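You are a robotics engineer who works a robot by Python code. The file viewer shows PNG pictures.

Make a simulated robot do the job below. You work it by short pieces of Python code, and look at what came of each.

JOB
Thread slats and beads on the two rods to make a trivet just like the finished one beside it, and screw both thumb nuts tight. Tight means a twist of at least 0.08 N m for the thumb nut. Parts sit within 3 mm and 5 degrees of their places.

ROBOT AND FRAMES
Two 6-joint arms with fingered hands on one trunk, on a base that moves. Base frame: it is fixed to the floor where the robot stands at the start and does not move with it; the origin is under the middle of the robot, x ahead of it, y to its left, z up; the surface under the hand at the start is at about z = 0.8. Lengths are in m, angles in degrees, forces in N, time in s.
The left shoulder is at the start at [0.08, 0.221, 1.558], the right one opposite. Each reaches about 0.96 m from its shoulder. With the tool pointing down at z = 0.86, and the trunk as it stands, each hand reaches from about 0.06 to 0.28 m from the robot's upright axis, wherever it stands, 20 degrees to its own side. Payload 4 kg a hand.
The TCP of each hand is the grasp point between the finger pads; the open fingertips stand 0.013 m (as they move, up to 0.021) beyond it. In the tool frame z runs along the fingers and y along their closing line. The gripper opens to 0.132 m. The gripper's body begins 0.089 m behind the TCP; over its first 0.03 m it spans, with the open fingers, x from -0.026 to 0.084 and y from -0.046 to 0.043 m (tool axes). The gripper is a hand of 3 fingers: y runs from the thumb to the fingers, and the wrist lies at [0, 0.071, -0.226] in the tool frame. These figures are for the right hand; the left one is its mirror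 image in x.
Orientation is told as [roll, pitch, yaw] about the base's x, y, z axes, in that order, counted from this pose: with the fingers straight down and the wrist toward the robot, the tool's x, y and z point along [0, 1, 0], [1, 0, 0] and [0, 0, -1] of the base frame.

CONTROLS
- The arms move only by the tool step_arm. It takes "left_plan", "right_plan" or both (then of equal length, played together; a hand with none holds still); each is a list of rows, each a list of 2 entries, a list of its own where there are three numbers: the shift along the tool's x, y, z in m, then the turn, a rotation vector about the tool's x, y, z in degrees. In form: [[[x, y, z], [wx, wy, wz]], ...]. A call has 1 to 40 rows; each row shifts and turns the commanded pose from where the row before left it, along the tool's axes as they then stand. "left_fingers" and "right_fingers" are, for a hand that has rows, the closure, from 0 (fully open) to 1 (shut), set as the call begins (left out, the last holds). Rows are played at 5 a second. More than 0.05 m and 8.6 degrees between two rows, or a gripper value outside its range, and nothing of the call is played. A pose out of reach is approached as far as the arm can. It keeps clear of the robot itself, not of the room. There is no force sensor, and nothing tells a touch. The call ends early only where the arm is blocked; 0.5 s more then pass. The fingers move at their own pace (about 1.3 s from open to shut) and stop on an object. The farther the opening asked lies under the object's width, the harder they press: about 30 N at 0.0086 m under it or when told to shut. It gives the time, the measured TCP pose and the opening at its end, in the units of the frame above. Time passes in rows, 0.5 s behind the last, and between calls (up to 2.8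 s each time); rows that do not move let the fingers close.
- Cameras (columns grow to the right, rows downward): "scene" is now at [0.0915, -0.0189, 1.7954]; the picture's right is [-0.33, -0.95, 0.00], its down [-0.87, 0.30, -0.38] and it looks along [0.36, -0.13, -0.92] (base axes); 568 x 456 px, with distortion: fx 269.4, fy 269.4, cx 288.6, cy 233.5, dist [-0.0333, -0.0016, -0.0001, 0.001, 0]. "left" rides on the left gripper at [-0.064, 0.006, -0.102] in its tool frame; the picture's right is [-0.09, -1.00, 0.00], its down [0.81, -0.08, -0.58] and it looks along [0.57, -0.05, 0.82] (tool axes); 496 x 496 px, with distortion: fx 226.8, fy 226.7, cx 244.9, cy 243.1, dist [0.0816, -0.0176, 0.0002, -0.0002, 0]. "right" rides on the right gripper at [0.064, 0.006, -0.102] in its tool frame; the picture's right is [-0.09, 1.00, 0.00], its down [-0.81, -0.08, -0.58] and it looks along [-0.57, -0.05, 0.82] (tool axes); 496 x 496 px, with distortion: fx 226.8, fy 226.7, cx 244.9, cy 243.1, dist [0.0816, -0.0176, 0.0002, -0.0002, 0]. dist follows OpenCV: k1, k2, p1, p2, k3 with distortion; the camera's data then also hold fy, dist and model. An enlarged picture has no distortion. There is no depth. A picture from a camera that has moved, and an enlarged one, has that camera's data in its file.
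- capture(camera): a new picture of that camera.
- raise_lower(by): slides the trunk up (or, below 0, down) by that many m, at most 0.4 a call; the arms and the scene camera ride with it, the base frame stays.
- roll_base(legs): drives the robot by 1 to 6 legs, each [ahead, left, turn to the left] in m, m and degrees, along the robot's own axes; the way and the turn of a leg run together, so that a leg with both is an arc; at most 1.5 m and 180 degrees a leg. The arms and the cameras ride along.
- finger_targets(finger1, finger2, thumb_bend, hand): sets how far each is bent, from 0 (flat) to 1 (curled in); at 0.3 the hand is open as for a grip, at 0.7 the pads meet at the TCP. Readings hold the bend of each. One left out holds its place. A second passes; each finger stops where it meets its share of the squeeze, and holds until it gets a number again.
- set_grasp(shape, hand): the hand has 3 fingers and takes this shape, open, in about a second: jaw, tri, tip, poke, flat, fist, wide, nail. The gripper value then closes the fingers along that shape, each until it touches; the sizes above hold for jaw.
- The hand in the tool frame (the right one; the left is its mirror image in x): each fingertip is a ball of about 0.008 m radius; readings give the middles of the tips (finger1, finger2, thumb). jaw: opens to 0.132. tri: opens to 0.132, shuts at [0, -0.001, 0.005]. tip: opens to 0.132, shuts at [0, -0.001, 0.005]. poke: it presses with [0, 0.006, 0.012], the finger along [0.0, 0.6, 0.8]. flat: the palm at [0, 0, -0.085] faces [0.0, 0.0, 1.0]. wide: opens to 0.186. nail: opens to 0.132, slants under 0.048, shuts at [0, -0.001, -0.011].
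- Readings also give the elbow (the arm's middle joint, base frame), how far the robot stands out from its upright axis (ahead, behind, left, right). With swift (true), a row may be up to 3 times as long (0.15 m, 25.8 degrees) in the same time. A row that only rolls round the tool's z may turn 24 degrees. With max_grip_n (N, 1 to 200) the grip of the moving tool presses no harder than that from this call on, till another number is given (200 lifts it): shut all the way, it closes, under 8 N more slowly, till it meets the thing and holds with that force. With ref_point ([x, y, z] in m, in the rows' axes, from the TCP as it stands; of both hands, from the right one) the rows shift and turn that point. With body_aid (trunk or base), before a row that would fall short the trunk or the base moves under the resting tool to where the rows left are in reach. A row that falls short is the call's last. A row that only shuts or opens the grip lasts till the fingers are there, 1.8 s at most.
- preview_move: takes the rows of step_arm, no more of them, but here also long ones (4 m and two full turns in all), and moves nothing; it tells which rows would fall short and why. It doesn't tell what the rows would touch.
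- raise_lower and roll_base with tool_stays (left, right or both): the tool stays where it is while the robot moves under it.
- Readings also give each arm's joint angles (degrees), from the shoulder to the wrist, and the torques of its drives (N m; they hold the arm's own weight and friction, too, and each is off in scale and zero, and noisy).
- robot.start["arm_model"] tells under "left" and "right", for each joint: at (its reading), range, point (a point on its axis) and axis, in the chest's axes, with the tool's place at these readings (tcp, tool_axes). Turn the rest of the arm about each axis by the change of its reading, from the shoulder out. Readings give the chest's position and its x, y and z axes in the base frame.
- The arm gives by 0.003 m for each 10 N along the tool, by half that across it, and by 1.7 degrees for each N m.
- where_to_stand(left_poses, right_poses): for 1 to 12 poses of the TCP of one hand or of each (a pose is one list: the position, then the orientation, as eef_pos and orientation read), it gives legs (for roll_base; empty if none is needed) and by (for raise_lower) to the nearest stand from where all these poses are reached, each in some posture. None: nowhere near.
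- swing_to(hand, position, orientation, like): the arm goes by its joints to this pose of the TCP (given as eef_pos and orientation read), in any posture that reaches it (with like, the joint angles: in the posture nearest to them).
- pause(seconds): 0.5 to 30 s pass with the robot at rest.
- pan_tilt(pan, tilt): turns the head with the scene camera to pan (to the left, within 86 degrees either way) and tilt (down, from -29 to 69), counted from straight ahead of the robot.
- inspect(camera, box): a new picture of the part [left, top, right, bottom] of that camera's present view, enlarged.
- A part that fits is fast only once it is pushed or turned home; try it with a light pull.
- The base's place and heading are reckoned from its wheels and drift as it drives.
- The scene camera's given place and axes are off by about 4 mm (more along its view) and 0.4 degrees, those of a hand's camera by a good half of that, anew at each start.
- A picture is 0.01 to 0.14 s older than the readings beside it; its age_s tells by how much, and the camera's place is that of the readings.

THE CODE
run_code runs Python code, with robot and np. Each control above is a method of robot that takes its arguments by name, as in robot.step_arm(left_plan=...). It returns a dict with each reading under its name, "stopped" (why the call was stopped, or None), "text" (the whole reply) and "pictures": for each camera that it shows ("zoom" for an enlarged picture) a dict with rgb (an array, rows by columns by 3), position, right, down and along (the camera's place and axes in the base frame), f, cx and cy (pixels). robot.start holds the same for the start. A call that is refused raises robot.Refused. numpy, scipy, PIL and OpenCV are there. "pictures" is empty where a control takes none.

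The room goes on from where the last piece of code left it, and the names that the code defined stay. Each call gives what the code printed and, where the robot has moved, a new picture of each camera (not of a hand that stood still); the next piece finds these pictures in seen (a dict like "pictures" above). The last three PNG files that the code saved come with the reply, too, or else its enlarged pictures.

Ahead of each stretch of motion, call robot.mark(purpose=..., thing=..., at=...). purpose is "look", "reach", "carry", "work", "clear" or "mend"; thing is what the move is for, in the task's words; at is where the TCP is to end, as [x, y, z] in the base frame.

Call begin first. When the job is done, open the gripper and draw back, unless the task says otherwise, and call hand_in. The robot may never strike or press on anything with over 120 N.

Request:
begin()

```text
The code runs in /workdir/runs/start0.
time: 0.0
left_eef_pos: [0.5995, 0.221, 0.9413]
left_orientation: [-0.1, 0.1, 0.0]
left_gripper_width: 0.1323
left_shape: jaw
left_bend: [0.3, 0.3, 0.3]
left_fingertips: [[-0.0118, 0.0739, 0.0044], [0.0125, 0.0744, 0.0048], [0.0002, -0.0753, 0.0037]]
left_joint angles: [0.0, 38.8, 0.0, 37.1, 0.0, -115.8, 0.0]
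left_joint torques: [0.28, 20.8, -0.07, 6.77, 0.05, -0.47, 0.05]
left_elbow: [0.3447, 0.2201, 1.2898]
right_eef_pos: [0.6002, -0.2218, 0.9425]
right_orientation: [0.0, 0.0, 0.0]
right_gripper_width: 0.1318
right_shape: jaw
right_bend: [0.3, 0.3, 0.3]
right_fingertips: [[0.0122, 0.074, 0.0047], [-0.0117, 0.0738, 0.0049], [-0.0005, -0.0752, 0.0042]]
right_joint angles: [0.0, 38.8, 0.0, 37.3, 0.0, -115.9, 0.0]
right_joint torques: [0.17, 16.92, 0.14, 6.8, 0.08, -0.74, -0.07]
right_elbow: [0.3441, -0.2176, 1.2894]
trunk travel left (down, up): [-0.811, 0.029]
robot x, y, heading: [0.0024, -0.0007, -0.1]
stands out: [0.726, 0.29, 0.292, 0.293]
chest position: [0.0059, -0.0005, 1.5581]
chest axes: [[1.0, 0.0, -0.0036], [0.0, 1.0, 0.0], [0.0036, 0.0, 1.0]]
head pan, tilt: [-19.0, 67.4]
at 0 s; pictures: scene, right, left
```

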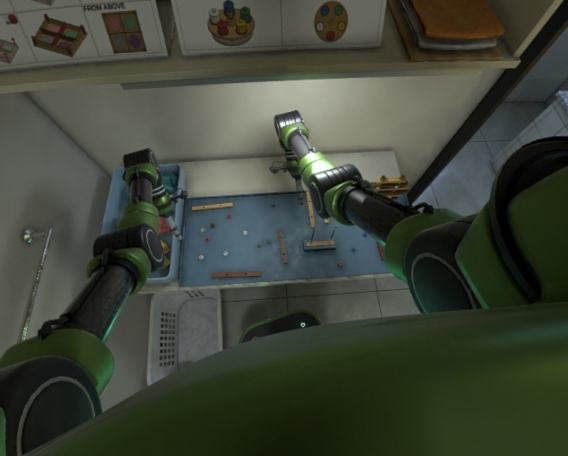

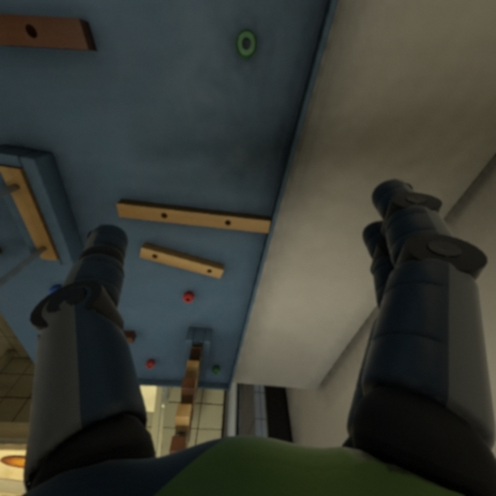

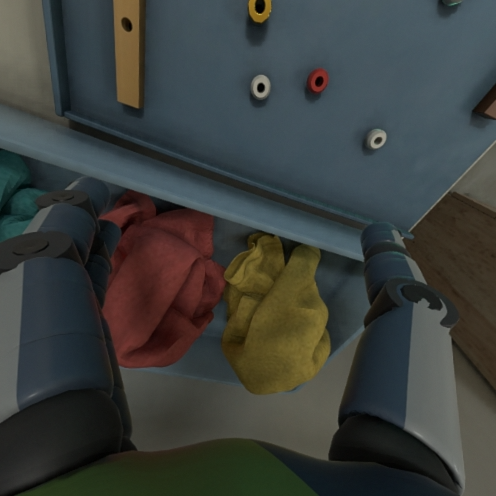

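```python
import numpy as np, json
from PIL import Image
print(robot.start.keys())
print(robot.start['arm_model'])
for k,v in robot.start['pictures'].items():
    print(k,{a:(b if a!='rgb' else b.shape) for a,b in v.items()})
r=robot.inspect(camera='scene',box=[170,170,310,290])
Image.fromarray(r['pictures']['zoom']['rgb']).save('a.png')
print({a:(b if a!='rgb' else b.shape) for a,b in r['pictures']['zoom'].items()})
r=robot.inspect(camera='scene',box=[280,170,420,290])
Image.fromarray(r['pictures']['zoom']['rgb']).save('b.png')
print(r['text'])
```

```text
dict_keys(['stopped', 'text', 'time', 'left_eef_pos', 'left_orientation', 'left_gripper_width', 'left_shape', 'left_bend', 'left_fingertips', 'left_joint angles', 'left_joint torques', 'left_elbow', 'right_eef_pos', 'right_orientation', 'right_gripper_width', 'right_shape', 'right_bend', 'right_fingertips', 'right_joint angles', 'right_joint torques', 'right_elbow', 'trunk travel left (down, up)', 'robot x, y, heading', 'stands out', 'chest position', 'chest axes', 'head pan, tilt', 'pictures', 'arm_model'])
{'left': {'at': [0.0, 38.81, 0.0, 37.13, 0.0, -115.81, 0.0], 'range': [[-107.0, 107.0], [-66.0, 124.0], [0.0, 0.0], [2.0, 147.0], [-164.0, 164.0], [-115.0, 115.0], [-172.0, 172.0]], 'point': [[0.074, 0.2208, 0.104], [0.0744, 0.2208, 0.0004], [0.1452, 0.2208, -0.087], [0.34, 0.2208, -0.2671], [0.4371, 0.2208, -0.3301], [0.663, 0.2208, -0.3858], [0.6183, 0.2208, -0.4397]], 'axis': [[-0.0036, 0.0, 1.0], [0.0, -1.0, 0.0], [0.0, 0.0, 0.0], [0.0, -1.0, 0.0], [-0.9709, 0.0, 0.2394], [-0.0001, -1.0, -0.0001], [0.6382, -0.0001, 0.7699]], 'slides': [False, False, False, False, False, False, False], 'tcp': [0.5936, 0.2208, -0.6118], 'tool_axes': [[0.0001, 1.0, 0.0], [1.0, -0.0001, 0.0059], [0.0059, 0.0, -1.0]]}, 'right': {'at':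 [0.0, 38.76, 0.0, 37.31, 0.0, -115.94, 0.0], 'range': [[-107.0, 107.0], [-66.0, 124.0], [0.0, 0.0], [2.0, 147.0], [-164.0, 164.0], [-115.0, 115.0], [-172.0, 172.0]], 'point': [[0.074, -0.2208, 0.104], [0.0744, -0.2208, 0.0004], [0.1452, -0.2208, -0.0871], [0.3398, -0.2208, -0.2673], [0.4371, -0.2208, -0.3301], [0.663, -0.2209, -0.3852], [0.6183, -0.2209, -0.4391]], 'axis': [[0.0036, 0.0, -1.0], [-0.0001, -1.0, 0.0], [0.0, 0.0, 0.0], [-0.0001, -1.0, 0.0], [0.9715, -0.0001, -0.2371], [0.0, -1.0, 0.0001], [-0.6382, 0.0, -0.7699]], 'slides': [False, False, False, False, False, False, False], 'tcp': [0.5937, -0.2209, -0.6113], 'tool_axes': [[0.0, 1.0, -0.0001], [1.0, 0.0, 0.006], [0.006, -0.0001, -1.0]]}}
scene {'position': array([ 0.0915, -0.0189,  1.7954]), 'right': array([-0.3253, -0.9456,  0.0012]), 'down': array([-0.8743,  0.3003, -0.3813]), 'along': array([ 0.3602, -0.1251, -0.9244]), 'f': 269.4, 'cx': 288.6, 'cy': 233.5, 'fy': 269.4, 'dist': array([-0.0333, -0.0016, -0.0001,  0.001 ,  0.    ]), 'model': 'radial', 'age_s': 0.03, 'rgb': (456, 568, 3)}
right {'position': array([ 0.606 , -0.1573,  1.0438]), 'right': array([ 9.956e-01, -9.370e-02,  2.000e-04]), 'down': array([-0.0768, -0.8141,  0.5757]), 'along': array([-0.0538, -0.5731, -0.8177]), 'f': 226.8, 'cx': 244.9, 'cy': 243.1, 'fy': 226.7, 'dist': array([ 0.0816, -0.0176,  0.0002, -0.0002,  0.    ]), 'model': 'radial', 'age_s': 0.044, 'rgb': (496, 496, 3)}
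left {'position': array([0.6062, 0.1568, 1.0435]), 'right': array([-0.9958, -0.0919,  0.002 ]), 'down': array([-0.074 ,  0.8141,  0.576 ]), 'along': array([-0.0546,  0.5734, -0.8175]), 'f': 226.8, 'cx': 244.9, 'cy': 243.1, 'fy': 226.7, 'dist': array([ 0.0816, -0.0176,  0.0002, -0.0002,  0.    ]), 'model': 'radial', 'age_s': 0.034, 'rgb': (496, 496, 3)}
{'position': array([ 0.0915, -0.0189,  1.7954]), 'right': array([-0.3253, -0.9456,  0.0012]), 'down': array([-0.8743,  0.3003, -0.3813]), 'along': array([ 0.3602, -0.1251, -0.9244]), 'f': 1008.1, 'cx': 467.9, 'cy': 239.8, 'age_s': 0.03, 'rgb': (453, 568, 3)}
3.74 times; it has an f, cx and cy of its own
at 0 s; pictures: a.png, b.png
```

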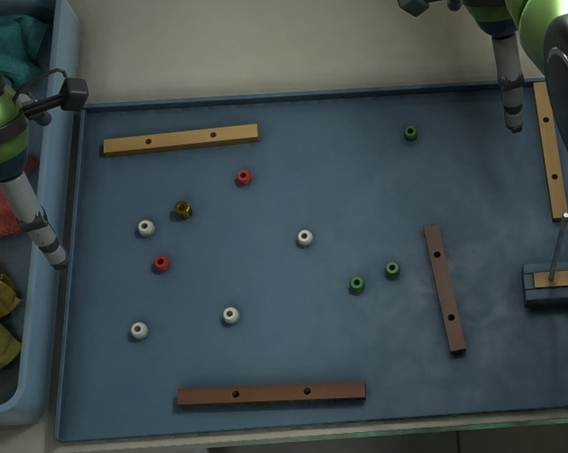

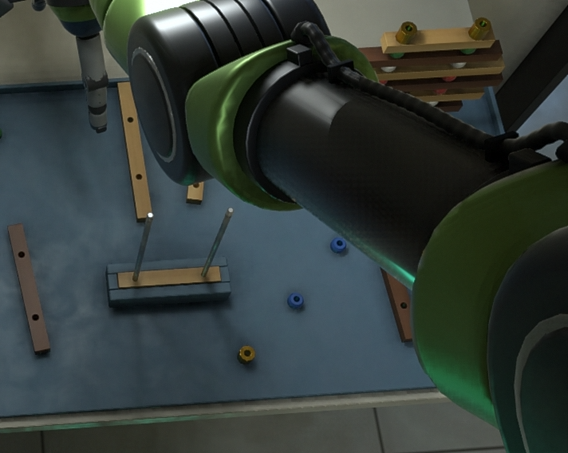

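```python
def zoom(cam,box,name):
    r=robot.inspect(camera=cam,box=box)
    p=r['pictures']['zoom']
    Image.fromarray(p['rgb']).save(name)
    return p
z1=zoom('scene',[345,150,435,222],'a.png')
z2=zoom('scene',[280,205,370,277],'b.png')
z3=zoom('right',[110,280,290,460],'c.png')
```

```text
at 0 s; pictures: a.png, b.png, c.png
```

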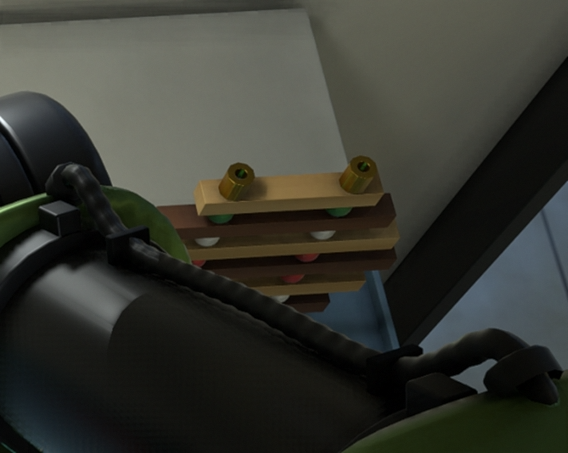

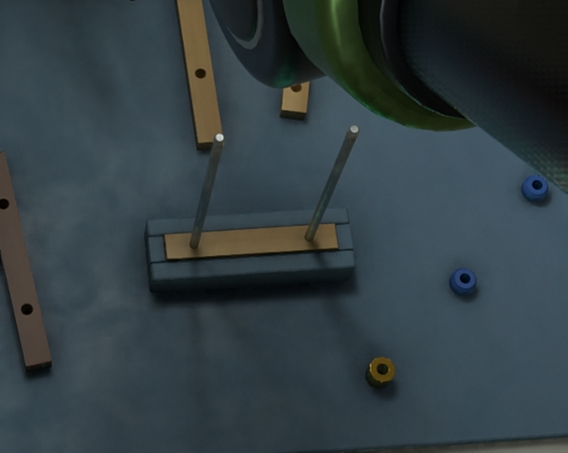

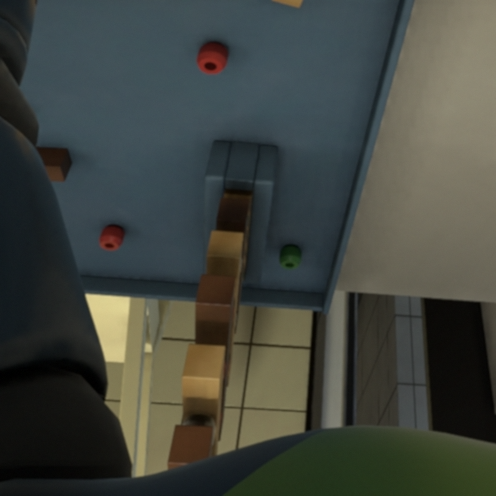

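```python
import cv2
from scipy.spatial.transform import Rotation as Rot
np.set_printoptions(precision=4,suppress=True,linewidth=160)
def ray(p,u,v):
    f=p['f']; fy=p.get('fy',f)
    if 'dist' in p and p['dist'] is not None:
        K=np.array([[f,0,p['cx']],[0,fy,p['cy']],[0,0,1]])
        x,y=cv2.undistortPointsIter(np.array([[[u,v]]],float),K,np.array(p['dist']),None,None,(3,50,1e-9))[0,0]
    else:
        x=(u-p['cx'])/f; y=(v-p['cy'])/fy
    d=x*np.array(p['right'])+y*np.array(p['down'])+np.array(p['along'])
    return np.array(p['position']),d/np.linalg.norm(d)
def onz(p,u,v,z):
    o,d=ray(p,u,v); return o+d*(z-o[2])/d[2]
def proj(p,X):
    X=np.array(X,float)-p['position']
    c=np.array([X@p['right'],X@p['down'],X@p['along']])
    x,y=c[0]/c[2],c[1]/c[2]
    if 'dist' in p and p['dist'] is not None:
        k1,k2,p1,p2,k3=p['dist']; r2=x*x+y*y
        s=1+k1*r2+k2*r2*r2+k3*r2**3
        x,y=x*s+2*p1*x*y+p2*(r2+2*x*x), y*s+p1*(r2+2*y*y)+2*p2*x*y
    return np.array([p['f']*x+p['cx'],p.get('fy',p['f'])*y+p['cy']])
def tri(obs):
    A=np.zeros((3,3));b=np.zeros(3);R=[]
    for p,u,v in obs:
        o,d=ray(p,u,v);M=np.eye(3)-np.outer(d,d);A+=M;b+=M@o;R.append((o,M))
    X=np.linalg.solve(A,b)
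    return X,[round(float(np.linalg.norm(M@(X-o))),4) for o,M in R]
S0=robot.start['pictures']
zA=zoom('scene',[175,185,265,257],'a.png')
zB=zoom('left',[180,0,400,220],'b.png')
zC=zoom('right',[0,130,300,430],'c.png')
```

```text
at 0 s; pictures: a.png, b.png, c.png
```

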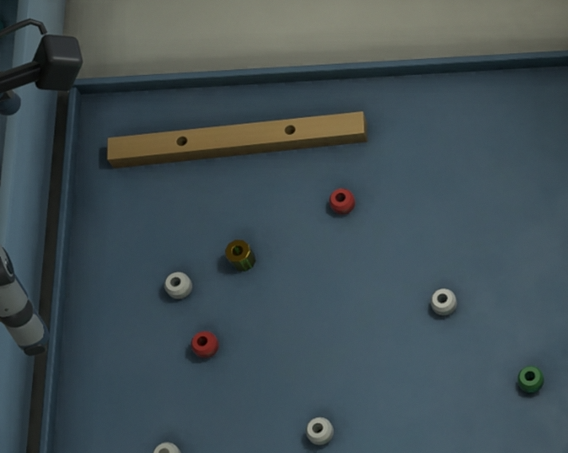

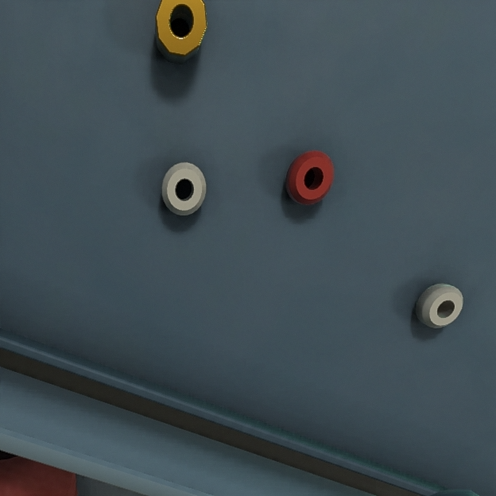

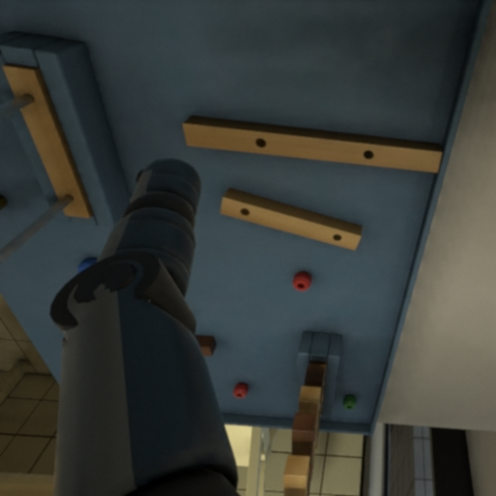

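```python
print('white',tri([(zA,175,282),(zB,184,189)]))
print('red',tri([(zA,202,341),(zB,313,178)]))
print('nut',tri([(zA,237,250),(zB,181,20)]))
print('slat hole',tri([(zA,181,141),(S0['left'],126,24)]))
print('slat R hole1',tri([(z2,200,73),(zC,261,143)]))
print('short hole1',tri([(z2,296,88),(zC,244,212)]))
print('rod base L',tri([(z2,194,246),(zC,30,99)]))
print('rod base R',tri([(z2,310,239),(zC,70,199)]))
for nm,uv in dict(a=(219,138),b=(354,130)).items():
    for z in (0.92,0.94,0.96,0.98): print(nm,z,onz(z2,*uv,z))
print(onz(z2,194,246,0.82),onz(z2,310,239,0.82))
for z in (0.92,0.94,0.96,0.98): print(onz(z1,241,174,z),onz(z1,364,167,z))
```

```text
white (array([0.5928, 0.1629, 0.8291]), [0.0015, 0.0015])
red (array([0.5494, 0.1558, 0.8271]), [0.0015, 0.0015])
nut (array([0.5994, 0.1216, 0.8336]), [0.0007, 0.0007])
slat hole (array([0.6831, 0.1384, 0.8384]), [0.0002, 0.0002])
slat R hole1 (array([ 0.509 , -0.2634,  0.8264]), [0.0022, 0.0022])
short hole1 (array([ 0.4799, -0.3173,  0.8253]), [0.002, 0.002])
rod base L (array([ 0.3962, -0.217 ,  0.8389]), [0.0035, 0.0035])
rod base R (array([ 0.3783, -0.2845,  0.8388]), [0.0033, 0.0033])
a 0.92 [ 0.4262 -0.2334  0.92  ]
a 0.94 [ 0.4185 -0.2285  0.94  ]
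a 0.96 [ 0.4109 -0.2236  0.96  ]
a 0.98 [ 0.4032 -0.2187  0.98  ]
b 0.92 [ 0.4059 -0.3076  0.92  ]
b 0.94 [ 0.3987 -0.301   0.94  ]
b 0.96 [ 0.3915 -0.2944  0.96  ]
b 0.98 [ 0.3844 -0.2878  0.98  ]
[ 0.4017 -0.2173  0.82  ] [ 0.3828 -0.2864  0.82  ]
[ 0.5358 -0.5611  0.92  ] [ 0.5156 -0.6359  0.92  ]
[ 0.5257 -0.5487  0.94  ] [ 0.5059 -0.6218  0.94  ]
[ 0.5155 -0.5363  0.96  ] [ 0.4963 -0.6077  0.96  ]
[ 0.5054 -0.5239  0.98  ] [ 0.4866 -0.5936  0.98  ]
at 0 s; pictures: none, as the robot has not moved
```

```python
import time
from scipy.optimize import least_squares
AM=robot.start['arm_model']
R0=np.array([[0,1,0],[1,0,0],[0,0,-1]],float).T
def Rori(o): return Rot.from_euler('xyz',o,degrees=True).as_matrix()@R0
def oriR(R): return Rot.from_matrix(R@R0.T).as_euler('xyz',degrees=True)
CH_p=np.array(robot.start['chest position']); CH_R=np.array(robot.start['chest axes']).T
def rodr(a,t):
    K=np.array([[0,-a[2],a[1]],[a[2],0,-a[0]],[-a[1],a[0],0]]); return np.eye(3)+np.sin(t)*K+(1-np.cos(t))*K@K
JI=[0,1,3,4,5,6]
MOD={}
for h in AM:
    m=AM[h]
    U,_,Vt=np.linalg.svd(np.array(m['tool_axes']).T)
    MOD[h]=dict(at=np.array(m['at'])[JI],rng=np.array(m['range'])[JI],pt=np.array(m['point'])[JI],ax=np.array([np.array(m['axis'][i])/np.linalg.norm(m['axis'][i]) for i in JI]),tcp=np.array(m['tcp']),R=U@Vt)
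def fk(h,q,dz=0,base=(0,0,0),full=False):
    m=MOD[h];R=np.eye(3);t=np.zeros(3);pts=[];axs=[]
    for i in range(6):
        pts.append(R@m['pt'][i]+t);axs.append(R@m['ax'][i])
        Ri=rodr(m['ax'][i],np.radians(q[i]-m['at'][i]))
        t=t+R@(m['pt'][i]-Ri@m['pt'][i]);R=R@Ri
    Rb=Rot.from_euler('z',base[2],degrees=True).as_matrix()
    RR=Rb@CH_R; pp=Rb@(CH_p+[0,0,dz])+[base[0],base[1],0]
    p=RR@(R@m['tcp']+t)+pp; Rt=RR@R@m['R']
    if full: return p,Rt,np.array([RR@x+pp for x in pts]),np.array([RR@a for a in axs])
    return p,Rt
def ik(h,p,R,q0,dz=0,base=(0,0,0),it=40):
    q=np.array(q0,float);m=MOD[h]
    for k in range(it):
        pc,Rc,pts,axs=fk(h,q,dz,base,True)
        e=np.r_[p-pc,0.2*Rot.from_matrix(R@Rc.T).as_rotvec()]
        if np.linalg.norm(e)<1e-5:break
        J=np.array([np.r_[np.cross(axs[i],pc-pts[i]),0.2*axs[i]] for i in range(6)]).T
        dq=np.degrees(J.T@np.linalg.solve(J@J.T+1e-5*np.eye(6),e))
        dq*=min(1,25/np.abs(dq).max())
        q=np.clip(q+dq,m['rng'][:,0],m['rng'][:,1])
    return q,np.linalg.norm(e)
print(fk('right',MOD['right']['at']))
def ik_all(h,p,R,dz=0,base=(0,0,0)):
    out=[]
    for s5,s6 in [(0,-60),(90,-60),(-90,-60),(0,60),(90,60),(-90,60)]:
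      for s7 in (-110,0,110):
        q,e=ik(h,np.array(p,float),R,[0,30,50,s5,s6,s7],dz,base,25)
        if e<1e-3 and not any(np.abs(q-o).max()<2 for o in out): out.append(q)
    return out
for dz in (0,-0.1):
  for yaw in range(-180,180,30):
    print(dz,yaw,[np.round(q).astype(int).tolist() for q in ik_all('right',[0.39,-0.25,0.98],Rori([0,0,yaw]),dz)],'|',[np.round(q).astype(int).tolist() for q in ik_all('right',[0.5,-0.3,0.83],Rori([0,0,yaw]),dz)])
```

```text
(array([ 0.5974, -0.2214,  0.9447]), array([[-0.    ,  1.    ,  0.0024],
       [ 1.    ,  0.    , -0.0001],
       [-0.0001,  0.0024, -1.    ]]))
0 -180 [[7, -22, 120, 5, -58, 172]] | [[13, 0, 75, 14, -36, 159]]
0 -150 [[14, -19, 118, 29, -70, 133], [14, -19, 118, -151, 70, -47]] | [[18, 3, 71, 38, -51, 114], [18, 3, 71, -142, 51, -66]]
0 -120 [[18, -14, 114, 39, -90, 105], [18, -14, 114, -141, 90, -75]] | [[20, 9, 64, 42, -71, 86], [20, 9, 64, -138, 71, -94]]
0 -90 [[18, -9, 109, 40, -109, 83], [18, -9, 109, -140, 109, -97]] | [[20, 15, 55, 37, -87, 63], [20, 15, 55, -143, 87, -117]]
0 -60 [] | [[17, 22, 45, 26, -98, 39], [17, 22, 45, -154, 98, -141]]
0 -30 [] | [[13, 27, 36, 11, -102, 15]]
0 0 [] | [[9, 28, 35, -6, -103, -8]]
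0 30 [] | [[5, 24, 42, -22, -99, -32], [5, 24, 42, 158, 99, 148]]
0 60 [] | [[2, 17, 52, -35, -91, -56], [2, 17, 52, 145, 91, 124]]
0 90 [[-8, -10, 111, -41, -103, -91], [-8, -10, 111, 139, 103, 89]] | [[1, 11, 62, -42, -76, -79], [1, 11, 62, 138, 76, 101]]
0 120 [[-7, -16, 115, -37, -83, -114], [-7, -16, 115, 143, 83, 66]] | [[3, 4, 69, -40, -57, -105], [3, 4, 69, 140, 57, 75]]
0 150 [[-2, -20, 119, -22, -64, -145], [-2, -20, 119, 158, 64, 35]] | [[7, 1, 74, -24, -39, -143], [7, 1, 74, 157, 39, 37]]
-0.1 -180 [] | [[13, -4, 96, 10, -53, 164]]
-0.1 -150 [[14, -16, 132, 27, -86, 141], [14, -16, 132, -153, 86, -39]] | [[18, -1, 93, 31, -66, 126], [18, -1, 93, -149, 66, -54]]
-0.1 -120 [[18, -11, 128, 40, -104, 117], [18, -11, 128, -140, 104, -63]] | [[20, 4, 87, 39, -84, 98], [20, 4, 87, -140, 84, -82]]
-0.1 -90 [] | [[20, 10, 79, 38, -102, 75], [20, 10, 79, -142, 102, -105]]
-0.1 -60 [] | []
-0.1 -30 [] | []
-0.1 0 [] | []
-0.1 30 [] | []
-0.1 60 [] | [[2, 12, 77, -36, -107, -67], [2, 12, 77, 144, 107, 113]]
-0.1 90 [] | [[1, 6, 85, -40, -90, -91], [1, 6, 85, 140, 90, 89]]
-0.1 120 [[-7, -13, 130, -37, -97, -124], [-7, -13, 130, 143, 97, 56]] | [[3, 1, 91, -35, -71, -117], [3, 1, 91, 145, 71, 63]]
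-0.1 150 [[-2, -17, 133, -20, -81, -152], [-2, -17, 133, 160, 81, 28]] | [[7, -3, 95, -18, -56, -152], [7, -3, 95, 162, 56, 28]]
at 0 s; pictures: none, as the robot has not moved
```

```python
zD=zoom('left',[335,100,418,183],'a.png')
zE=zoom('left',[220,0,303,83],'b.png')
zF=zoom('right',[0,130,110,300],'c.png')
def yawrange(h,p,dz=0,base=(0,0,0),step=10):
    s=''
    for yaw in range(-180,180,step):
        R=Rori([0,0,yaw]);ok=[]
        sg=1 if h=='right' else -1
        for s7 in (-120,0,120):
            q,e=ik(h,np.array(p,float),R,[0,30,50,0,-70,s7],dz,base,25)
            if e<1e-3 and q[4]<0: ok.append(q);break
        s+='#' if ok else '.'
        if (yaw+step)%90==0: s+='|'
    return s
for h in ('left','right'):
    for dz in (0.029,0,-0.05):
        for p in ([0.4,-0.22,0.99],[0.38,-0.287,0.99],[0.39,-0.25,0.92]):
            print(h,dz,p,yawrange(h,p,dz))
```

```text
left 0.029 [0.4, -0.22, 0.99] #########|#########|#########|####.####|
left 0.029 [0.38, -0.287, 0.99] ######...|.........|.########|###.#####|
left 0.029 [0.39, -0.25, 0.92] ####.....|.........|....#####|###.#####|
left 0 [0.4, -0.22, 0.99] #########|........#|#########|####.####|
left 0 [0.38, -0.287, 0.99] #######..|.........|#########|###.#####|
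left 0 [0.39, -0.25, 0.92] ######...|.........|..#######|###.#####|
left -0.05 [0.4, -0.22, 0.99] #######..|.........|..#######|###..####|
left -0.05 [0.38, -0.287, 0.99] #########|..###...#|#########|###.#####|
left -0.05 [0.39, -0.25, 0.92] #########|#......##|#########|###.#####|
right 0.029 [0.4, -0.22, 0.99] .########|###......|........#|#########|
right 0.029 [0.38, -0.287, 0.99] #########|#........|......###|########.|
right 0.029 [0.39, -0.25, 0.92] #########|####.....|.....####|#########|
right 0 [0.4, -0.22, 0.99] .########|##.......|........#|#########|
right 0 [0.38, -0.287, 0.99] #########|#........|.......##|########.|
right 0 [0.39, -0.25, 0.92] #########|###......|......###|#########|
right -0.05 [0.4, -0.22, 0.99] .########|#........|.........|#########|
right -0.05 [0.38, -0.287, 0.99] ########.|.........|........#|########.|
right -0.05 [0.39, -0.25, 0.92] #########|##.......|.......##|########.|
at 0 s; pictures: a.png, b.png, c.png
```

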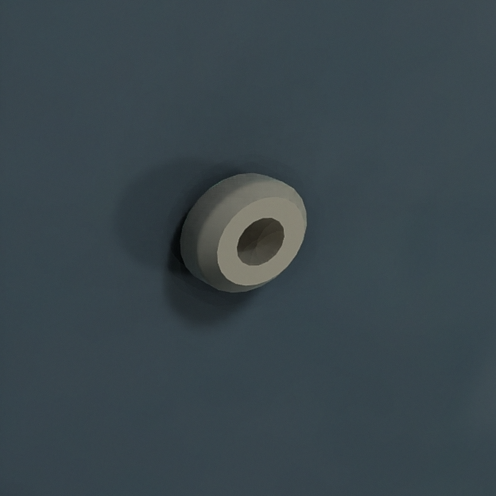

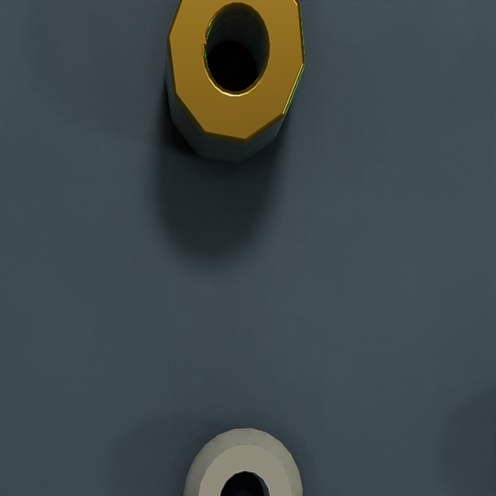

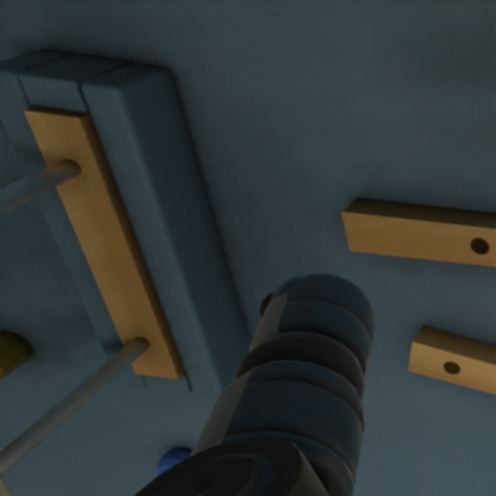

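```python
def projN(p,X):
    X=X-p['position']
    c=np.stack([X@p['right'],X@p['down'],X@p['along']],-1)
    x,y=c[...,0]/c[...,2],c[...,1]/c[...,2]
    if p.get('dist') is not None:
        k1,k2,p1,p2,k3=p['dist']; r2=x*x+y*y
        s=1+k1*r2+k2*r2*r2+k3*r2**3
        x,y=x*s+2*p1*x*y+p2*(r2+2*x*x), y*s+p1*(r2+2*y*y)+2*p2*x*y
    u=p['f']*x+p['cx'];v=p.get('fy',p['f'])*y+p['cy']
    u=np.where(c[...,2]>0,u,-1e4)
    return u,v
def ortho(p,c,z,half,N=600,grid=None,gain=1.0):
    # picture up = +x, picture left = +y
    s=2*half/N
    ii,jj=np.mgrid[0:N,0:N]
    X=np.stack([c[0]+half-(ii+.5)*s,c[1]+half-(jj+.5)*s,np.full(ii.shape,z)],-1)
    u,v=projN(p,X)
    im=cv2.remap(p['rgb'],u.astype('f4'),v.astype('f4'),cv2.INTER_CUBIC)
    im=np.clip(im*gain,0,255).astype('u1') if gain!=1 else im
    if grid:
        for x in np.arange(np.ceil((c[0]-half)/grid),(c[0]+half)/grid)*grid:
            i=int(round((c[0]+half-x)/s-.5)); ov=im.copy(); cv2.line(ov,(0,i),(N,i),(255,255,0),1); im=cv2.addWeighted(ov,.25,im,.75,0); cv2.putText(im,'%.3f'%x,(2,i-2),0,.35,(255,255,255),1)
        for y in np.arange(np.ceil((c[1]-half)/grid),(c[1]+half)/grid)*grid:
            j=int(round((c[1]+half-y)/s-.5)); ov=im.copy(); cv2.line(ov,(j,0),(j,N),(255,255,0),1); im=cv2.addWeighted(ov,.25,im,.75,0); cv2.putText(im,'%.3f'%y,(j+2,10),0,.35,(255,255,255),1)
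    return im
def save(im,n): Image.fromarray(im).save(n)
c=onz(zD,261,241,0.828);print(c)
a=ortho(zD,c,0.828,0.016,500,0.004,1.6)
c=onz(zE,237,48,0.834);print(c)
b=ortho(zE,c,0.834,0.016,500,0.004,1.6)
save(np.hstack([a,b]),'a.png')
tiles=[]
def mosaic(cam,boxes,c,z,half,N,grid,gain=1.3):
    out=None
    for bx in boxes:
        p=robot.inspect(camera=cam,box=bx)['pictures']['zoom']
        im=ortho(p,c,z,half,N)
        m=ortho(dict(p,rgb=np.pad(np.full((p['rgb'].shape[0]-6,p['rgb'].shape[1]-6,3),255,'u1'),((3,3),(3,3),(0,0)))),c,z,half,N)[...,0]>250
        if out is None: out=np.zeros_like(im)
        out[m]=im[m]
    out=np.clip(out*gain,0,255).astype('u1')
    s=2*half/N
    if grid:
        for x in np.arange(np.ceil((c[0]-half)/grid),(c[0]+half)/grid)*grid:
            i=int(round((c[0]+half-x)/s-.5)); ov=out.copy(); cv2.line(ov,(0,i),(N,i),(255,255,0),1); out=cv2.addWeighted(ov,.25,out,.75,0); cv2.putText(out,'%.2f'%x,(2,i-2),0,.4,(255,255,255),1)
        for y in np.arange(np.ceil((c[1]-half)/grid),(c[1]+half)/grid)*grid:
            j=int(round((c[1]+half-y)/s-.5)); ov=out.copy(); cv2.line(ov,(j,0),(j,N),(255,255,0),1); out=cv2.addWeighted(ov,.25,out,.75,0); cv2.putText(out,'%.2f'%y,(j+2,10),0,.4,(255,255,255),1)
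    return out
boxes=[[x,y,x+95,y+76] for x in (160,240,320) for y in (160,225)]
M=mosaic('scene',boxes,(0.5,-0.19),0.828,0.48,1400,0.05)
save(M[250:1150],'b.png')
```

```text
[0.4877 0.1903 0.828 ]
[0.5995 0.1212 0.834 ]
at 0 s; pictures: a.png, b.png
```

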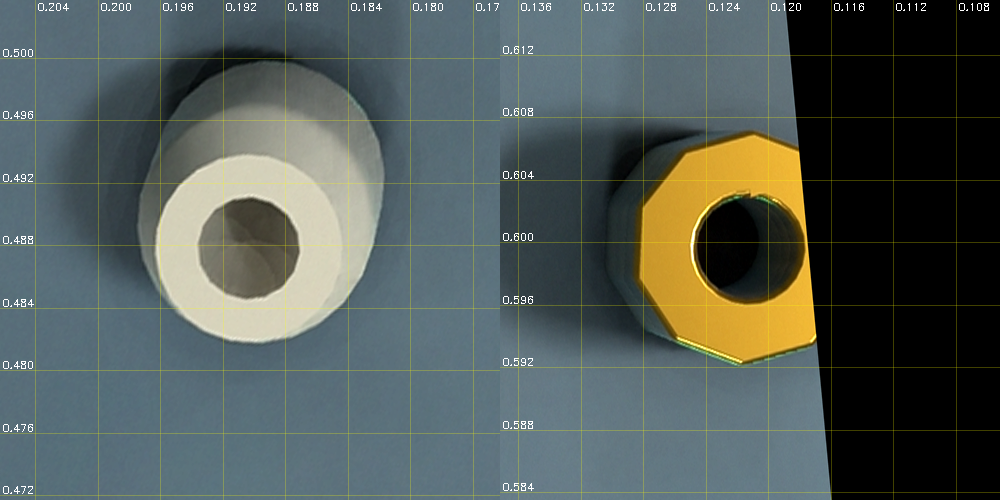

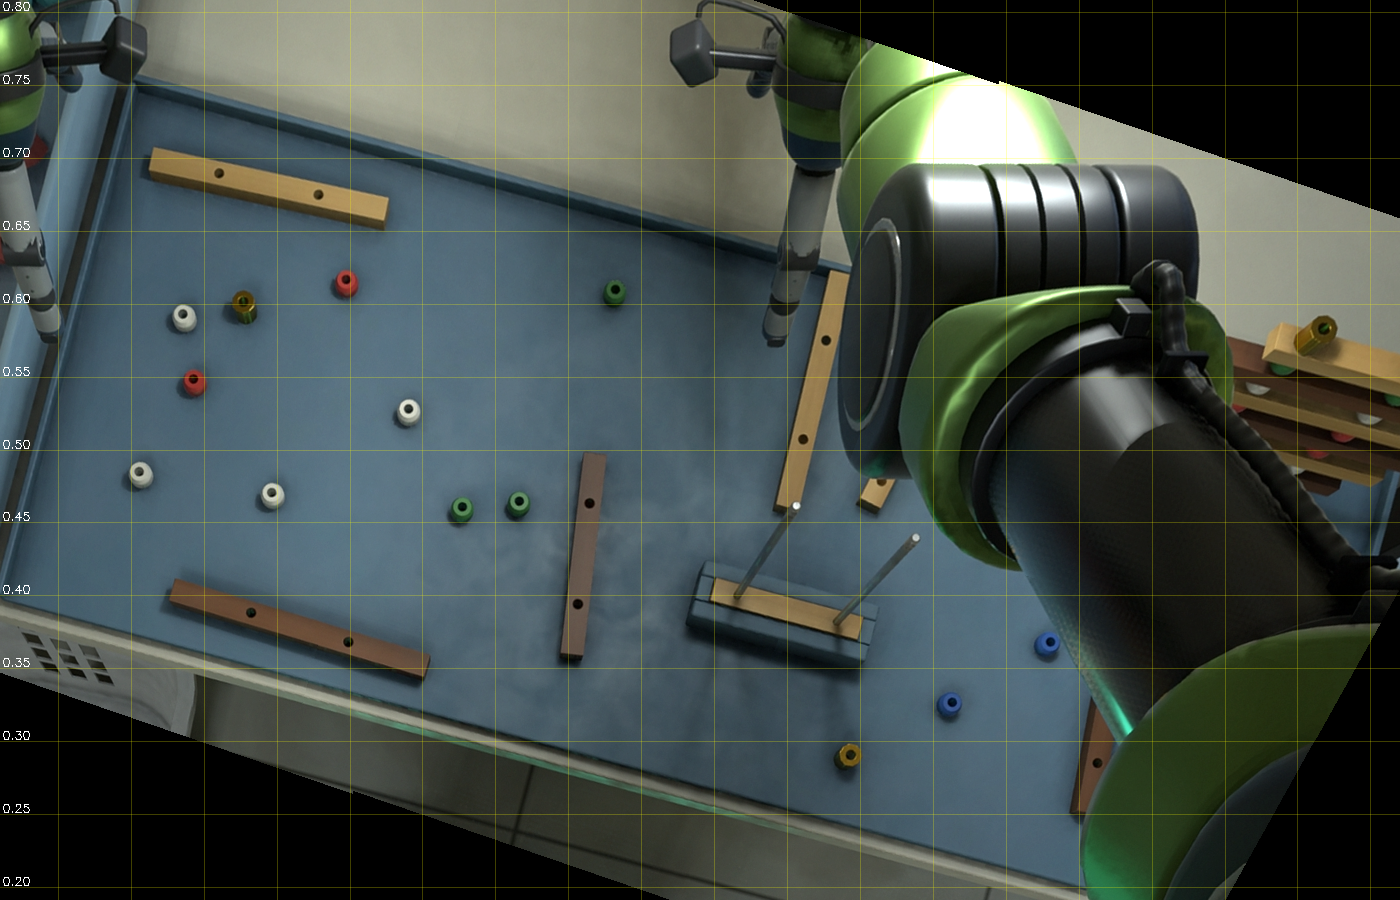

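```python
LAST=dict(robot.start)
CMD={h:(np.array(robot.start[h+'_eef_pos'],float),Rori([0,0,0])) for h in ('left','right')}
LOG=[]
def qnow(h): return np.array(LAST[h+'_joint angles'])[JI]
def dznow(): return LAST['chest position'][2]-CH_p[2]
def basenow():
    b=np.array(LAST['robot x, y, heading'],float)
    return BASE
BASE=(0,0,0)
def meas(h,r=None):
    r=r or LAST
    return np.array(r[h+'_eef_pos'],float),Rori(r[h+'_orientation'])
def rows_from(h,poses):
    p,R=CMD[h];rows=[]
    for P,Q in poses:
        d=R.T@(P-p);w=Rot.from_matrix(R.T@Q).as_rotvec(degrees=True)
        rows.append([[float(x) for x in d],[float(x) for x in w]]);p,R=P,Q
    return rows
def unwrap(o,ref):
    o=np.array(o,float);o[2]+=360*np.round((ref-o[2])/360);return o
YAW={'left':0.,'right':0.}
def cur6(h):
    p,R=CMD[h];return np.r_[p,unwrap(oriR(R),YAW[h])]
def plan(h,wps,v=0.04,w=8.0,sm=3):
    # wps: (xyz, yaw or [roll,pitch,yaw] or None[, speed]); yaw is unwrapped
    X=[cur6(h)];T=[0]
    for wp in wps:
        o=wp[1]
        o=X[-1][3:] if o is None else (np.array([0,0,o],float) if np.isscalar(o) else np.array(o,float))
        x=np.r_[wp[0],o];vv=wp[2] if len(wp)>2 else v
        T.append(T[-1]+max(np.linalg.norm(x[:3]-X[-1][:3])/vv,np.linalg.norm(x[3:]-X[-1][3:])/w,1e-3));X.append(x)
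    X=np.array(X);T=np.array(T);n=max(1,int(np.ceil(T[-1]-1e-6)));K=10
    t=np.arange(-K*(sm-1),K*(n+sm-1)+1)/K*T[-1]/n
    D=np.stack([np.interp(t,T,X[:,i]) for i in range(6)],1)
    L=K*(sm-1)+1
    out=[D[K*k:K*k+L].mean(0) for k in range(1,n+sm)]
    return np.array(out)
def toposes(A): return [(a[:3].copy(),Rori(a[3:])) for a in A]
def check(h,A,dz=None,q=None,show=True):
    q=qnow(h) if q is None else q;dz=dznow() if dz is None else dz;Q=[];E=[]
    for P,R in toposes(A):
        q,e=ik(h,P,R,q,dz,BASE);Q.append(q);E.append(e)
    Q=np.array(Q)
    if show: print(h,'n',len(A),'maxerr %.4f'%max(E),'qmin',Q.min(0).round(),'qmax',Q.max(0).round(),'end',Q[-1].round())
    return Q,np.array(E)
def report(h):
    p,R=meas(h);cp,cR=CMD[h]
    print(h,'t',LAST['time'],'pos',p,'ori',LAST[h+'_orientation'],'err mm',((p-cp)*1000).round(1),'deg',Rot.from_matrix(R@cR.T).as_rotvec(degrees=True).round(2),'w',LAST[h+'_gripper_width'],'bend',LAST[h+'_bend'],'dz %.3f'%dznow())
def run(left=None,right=None,lf=None,rf=None,quiet=False,**kw):
    global LAST
    A={'left':left,'right':right};n=max(len(a) for a in A.values() if a is not None)
    for h in A:
        if A[h] is not None and len(A[h])<n: A[h]=np.vstack([A[h]]+[A[h][-1:]]*(n-len(A[h])))
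    for s in range(0,n,40):
        args=dict(kw)
        for h,f in (('left',lf),('right',rf)):
            if A[h] is None: continue
            args[h+'_plan']=rows_from(h,toposes(A[h][s:s+40]))
            if f is not None and s==0: args[h+'_fingers']=float(f)
        r=robot.step_arm(**args);LAST=r
        for h in A:
            if A[h] is not None:
                a=A[h][s:s+40][-1];CMD[h]=(a[:3].copy(),Rori(a[3:]));YAW[h]=a[5]
        LOG.append(dict(cmd={h:(CMD[h][0].copy(),CMD[h][1].copy()) for h in CMD},r={k:v for k,v in r.items() if k!='pictures'}))
        if r['stopped']:
            print('STOPPED',r['stopped']);print(r['text']);break
    if not quiet:
        for h in A:
            if A[h] is not None: report(h)
    return r
def prev(left=None,right=None):
    args={}
    for h,a in (('left',left),('right',right)):
        if a is not None: args[h+'_plan']=rows_from(h,toposes(a))
    print(robot.preview_move(**args)['text'])
A=plan('right',[([0.59,-0.19,0.935],45),([0.462,-0.066,0.905],135)])
Q,E=check('right',A);print(np.c_[Q.round(),E*1000])
prev(right=A)
```

```text
right n 19 maxerr 0.0000 qmin [ -32.    2.   34.  -40. -114.  -98.] qmax [ -0.  40.  85.  -1. -79.  -2.] end [-32.   2.  85. -40. -79. -98.]
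[[  -0.       40.       34.       -1.     -114.       -2.        0.0015]
 [  -1.       40.       35.       -5.     -114.       -7.        0.001 ]
 [  -3.       39.       37.       -9.     -114.      -14.        0.0032]
 [  -4.       37.       39.      -13.     -114.      -21.        0.0029]
 [  -6.       36.       41.      -18.     -113.      -27.        0.0028]
 [  -7.       34.       44.      -22.     -112.      -34.        0.0028]
 [  -9.       32.       48.      -25.     -111.      -41.        0.0035]
 [ -11.       29.       53.      -29.     -110.      -47.        0.0062]
 [ -13.       25.       58.      -31.     -108.      -54.        0.0056]
 [ -15.       22.       62.      -34.     -106.      -59.        0.0043]
 [ -17.       19.       66.      -36.     -104.      -65.        0.0035]
 [ -19.       16.       70.      -37.     -101.      -70.        0.0029]
 [ -22.       14.       73.      -38.      -98.      -75.        0.0024]
 [ -24.       11.       76.      -39.      -94.      -80.        0.002 ]
 [ -26.        9.       79.      -40.      -91.      -85.        0.0017]
 [ -28.        6.       81.      -40.      -87.      -89.        0.0015]
 [ -30.        4.       83.      -40.      -83.      -94.        0.0014]
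 [ -31.        2.       85.      -40.      -80.      -97.        0.0004]
 [ -32.        2.       85.      -40.      -79.      -98.        0.    ]]
every row is in reach
right fingertips at the last pose, as now bent (base frame): [[0.399, -0.021, 0.902], [0.416, -0.004, 0.902], [0.513, -0.118, 0.903]]
at 0 s; pictures: scene
```

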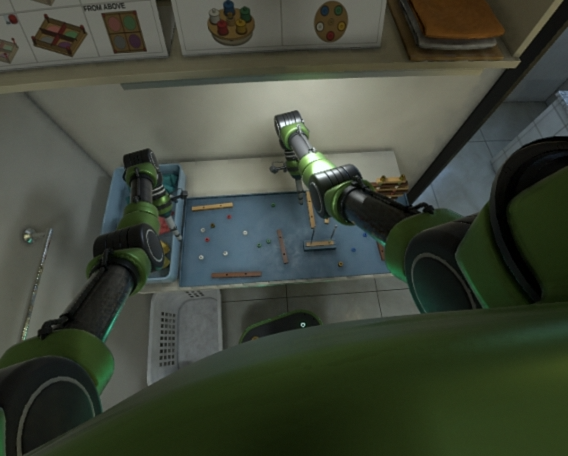

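```python
robot.mark(purpose='reach',thing='green bead',at=[0.462,-0.066,0.89])
A=plan('right',[([0.59,-0.19,0.935],45),([0.462,-0.066,0.89],150)])
check('right',A)
r=run(right=A,rf=0.8)
print(r['text'])
z1=zoom('scene',[345,155,435,227],'a.png')
```

```text
right n 21 maxerr 0.0000 qmin [ -31.   -0.   34.  -40. -114. -110.] qmax [ -0.  40.  85.  -1. -68.  -2.] end [ -31.   -0.   85.  -37.  -68. -110.]
right t 5.4 pos [ 0.4605 -0.0647  0.8905] ori [0.0, -0.3, 149.7] err mm [-1.5  1.3  0.5] deg [ 0.15  0.26 -0.3 ] w 0.0256 bend [0.62, 0.62, 0.62] dz 0.000
time: 5.4
left_eef_pos: [0.5991, 0.2212, 0.9414]
left_orientation: [-0.1, 0.1, 0.0]
left_gripper_width: 0.1323
left_shape: jaw
left_bend: [0.3, 0.3, 0.3]
left_fingertips: [[-0.0118, 0.0739, 0.0044], [0.0125, 0.0744, 0.0048], [0.0002, -0.0753, 0.0037]]
left_joint angles: [0.0, 39.2, 0.0, 36.3, 0.0, -115.5, 0.0]
left_joint torques: [0.28, 20.65, 0.7, 6.33, 0.01, -0.43, 0.13]
left_elbow: [0.3474, 0.2205, 1.2911]
right_eef_pos: [0.4605, -0.0647, 0.8905]
right_orientation: [0.0, -0.3, 149.7]
right_gripper_width: 0.0256
right_shape: jaw
right_bend: [0.62, 0.62, 0.62]
right_fingertips: [[0.0117, 0.0205, 0.006], [-0.0124, 0.021, 0.006], [-0.0004, -0.0213, 0.0045]]
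right_joint angles: [-31.0, -0.8, 0.0, 86.3, -37.2, -68.4, -109.9]
right_joint torques: [-0.76, 8.11, 0.83, 8.71, -0.51, -0.17, -0.01]
right_elbow: [0.1054, -0.2026, 1.1836]
right joints allow a turn about the tool's z of: [90.0, -40.0]
trunk travel left (down, up): [-0.811, 0.029]
robot x, y, heading: [0.0024, -0.0007, -0.1]
stands out: [0.726, 0.29, 0.293, 0.319]
chest position: [0.0039, 0.0009, 1.5586]
chest axes: [[1.0, 0.0, -0.0026], [0.0, 1.0, -0.0003], [0.0026, 0.0003, 1.0]]
head pan, tilt: [-19.0, 67.4]
at 5 s; pictures: scene, right, a.png
```

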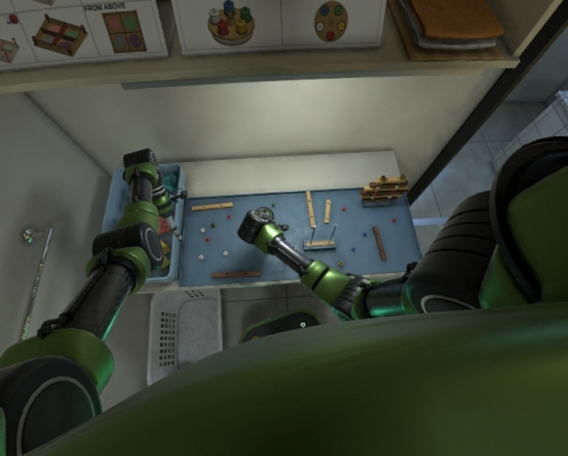

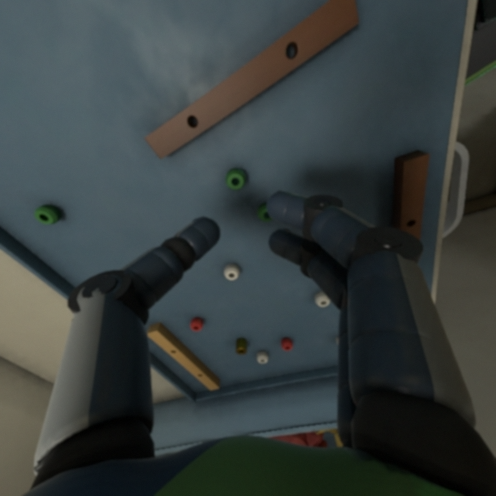

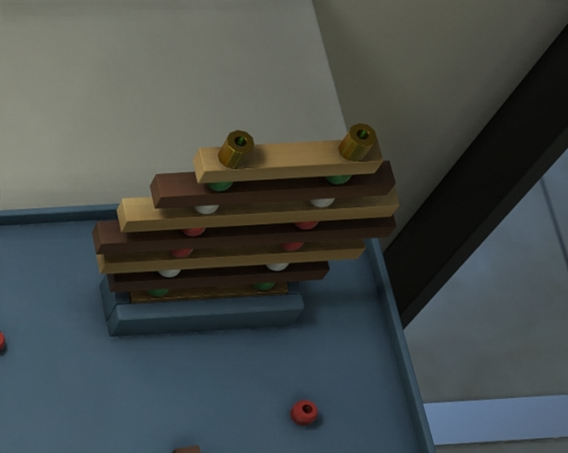

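```python
P1=seen
boxes=[[x,y,x+95,y+76] for x in (260,340) for y in (150,210)]
M=mosaic('scene',boxes,(0.43,-0.39),0.826,0.26,1100,0.05)
save(M,'a.png')
zG=zoom('right',[190,150,310,270],'b.png')
print('hidden green',onz(S0['right'],216,370,0.822),'reds',onz(S0['right'],188,297,0.822),onz(S0['right'],151,363,0.822))
# model rectified on its own vertical plane
a,b=onz(z1,241,142,0.99),onz(z1,364,134,0.99);print(a,b,np.linalg.norm(a-b))
def vortho(p,o,e,hw,z0,z1_,s=0.0003,gain=1.5):
    ii,jj=np.mgrid[0:int((z1_-z0)/s),0:int(2*hw/s)]
    X=np.array([o[0],o[1],0])+(jj*s-hw)[...,None]*np.array([e[0],e[1],0])+(z1_-ii*s)[...,None]*np.array([0,0,1.])
    u,v=projN(p,X);im=np.clip(cv2.remap(p['rgb'],u.astype('f4'),v.astype('f4'),cv2.INTER_CUBIC)*gain,0,255).astype('u1')
    for z in np.arange(np.ceil(z0*100),z1_*100)/100:
        i=int((z1_-z)/s);cv2.line(im,(0,i),(25,i),(255,255,0),1);cv2.putText(im,'%.2f'%z,(27,i+3),0,.35,(255,255,255),1)
    for d in np.arange(-10,11)/100:
        j=int((d+hw)/s);cv2.line(im,(j,0),(j,12 if round(d*100)%5 else 25),(255,255,0),1)
    return im
e=(b-a)/np.linalg.norm(b-a);n=np.array([e[1],-e[0],0])
print(e,n)
save(vortho(z1,(a+b)/2+0.0075*n,e,0.11,0.80,1.01),'c.png')
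```

```text
hidden green [ 0.5092 -0.601   0.822 ] reds [ 0.5022 -0.3984  0.822 ] [ 0.397  -0.5616  0.822 ]
[ 0.4998 -0.518   0.99  ] [ 0.4818 -0.5872  0.99  ] 0.07150260970697377
[-0.2518 -0.9678  0.    ] [-0.9678  0.2518  0.    ]
at 5 s; pictures: a.png, b.png, c.png
```

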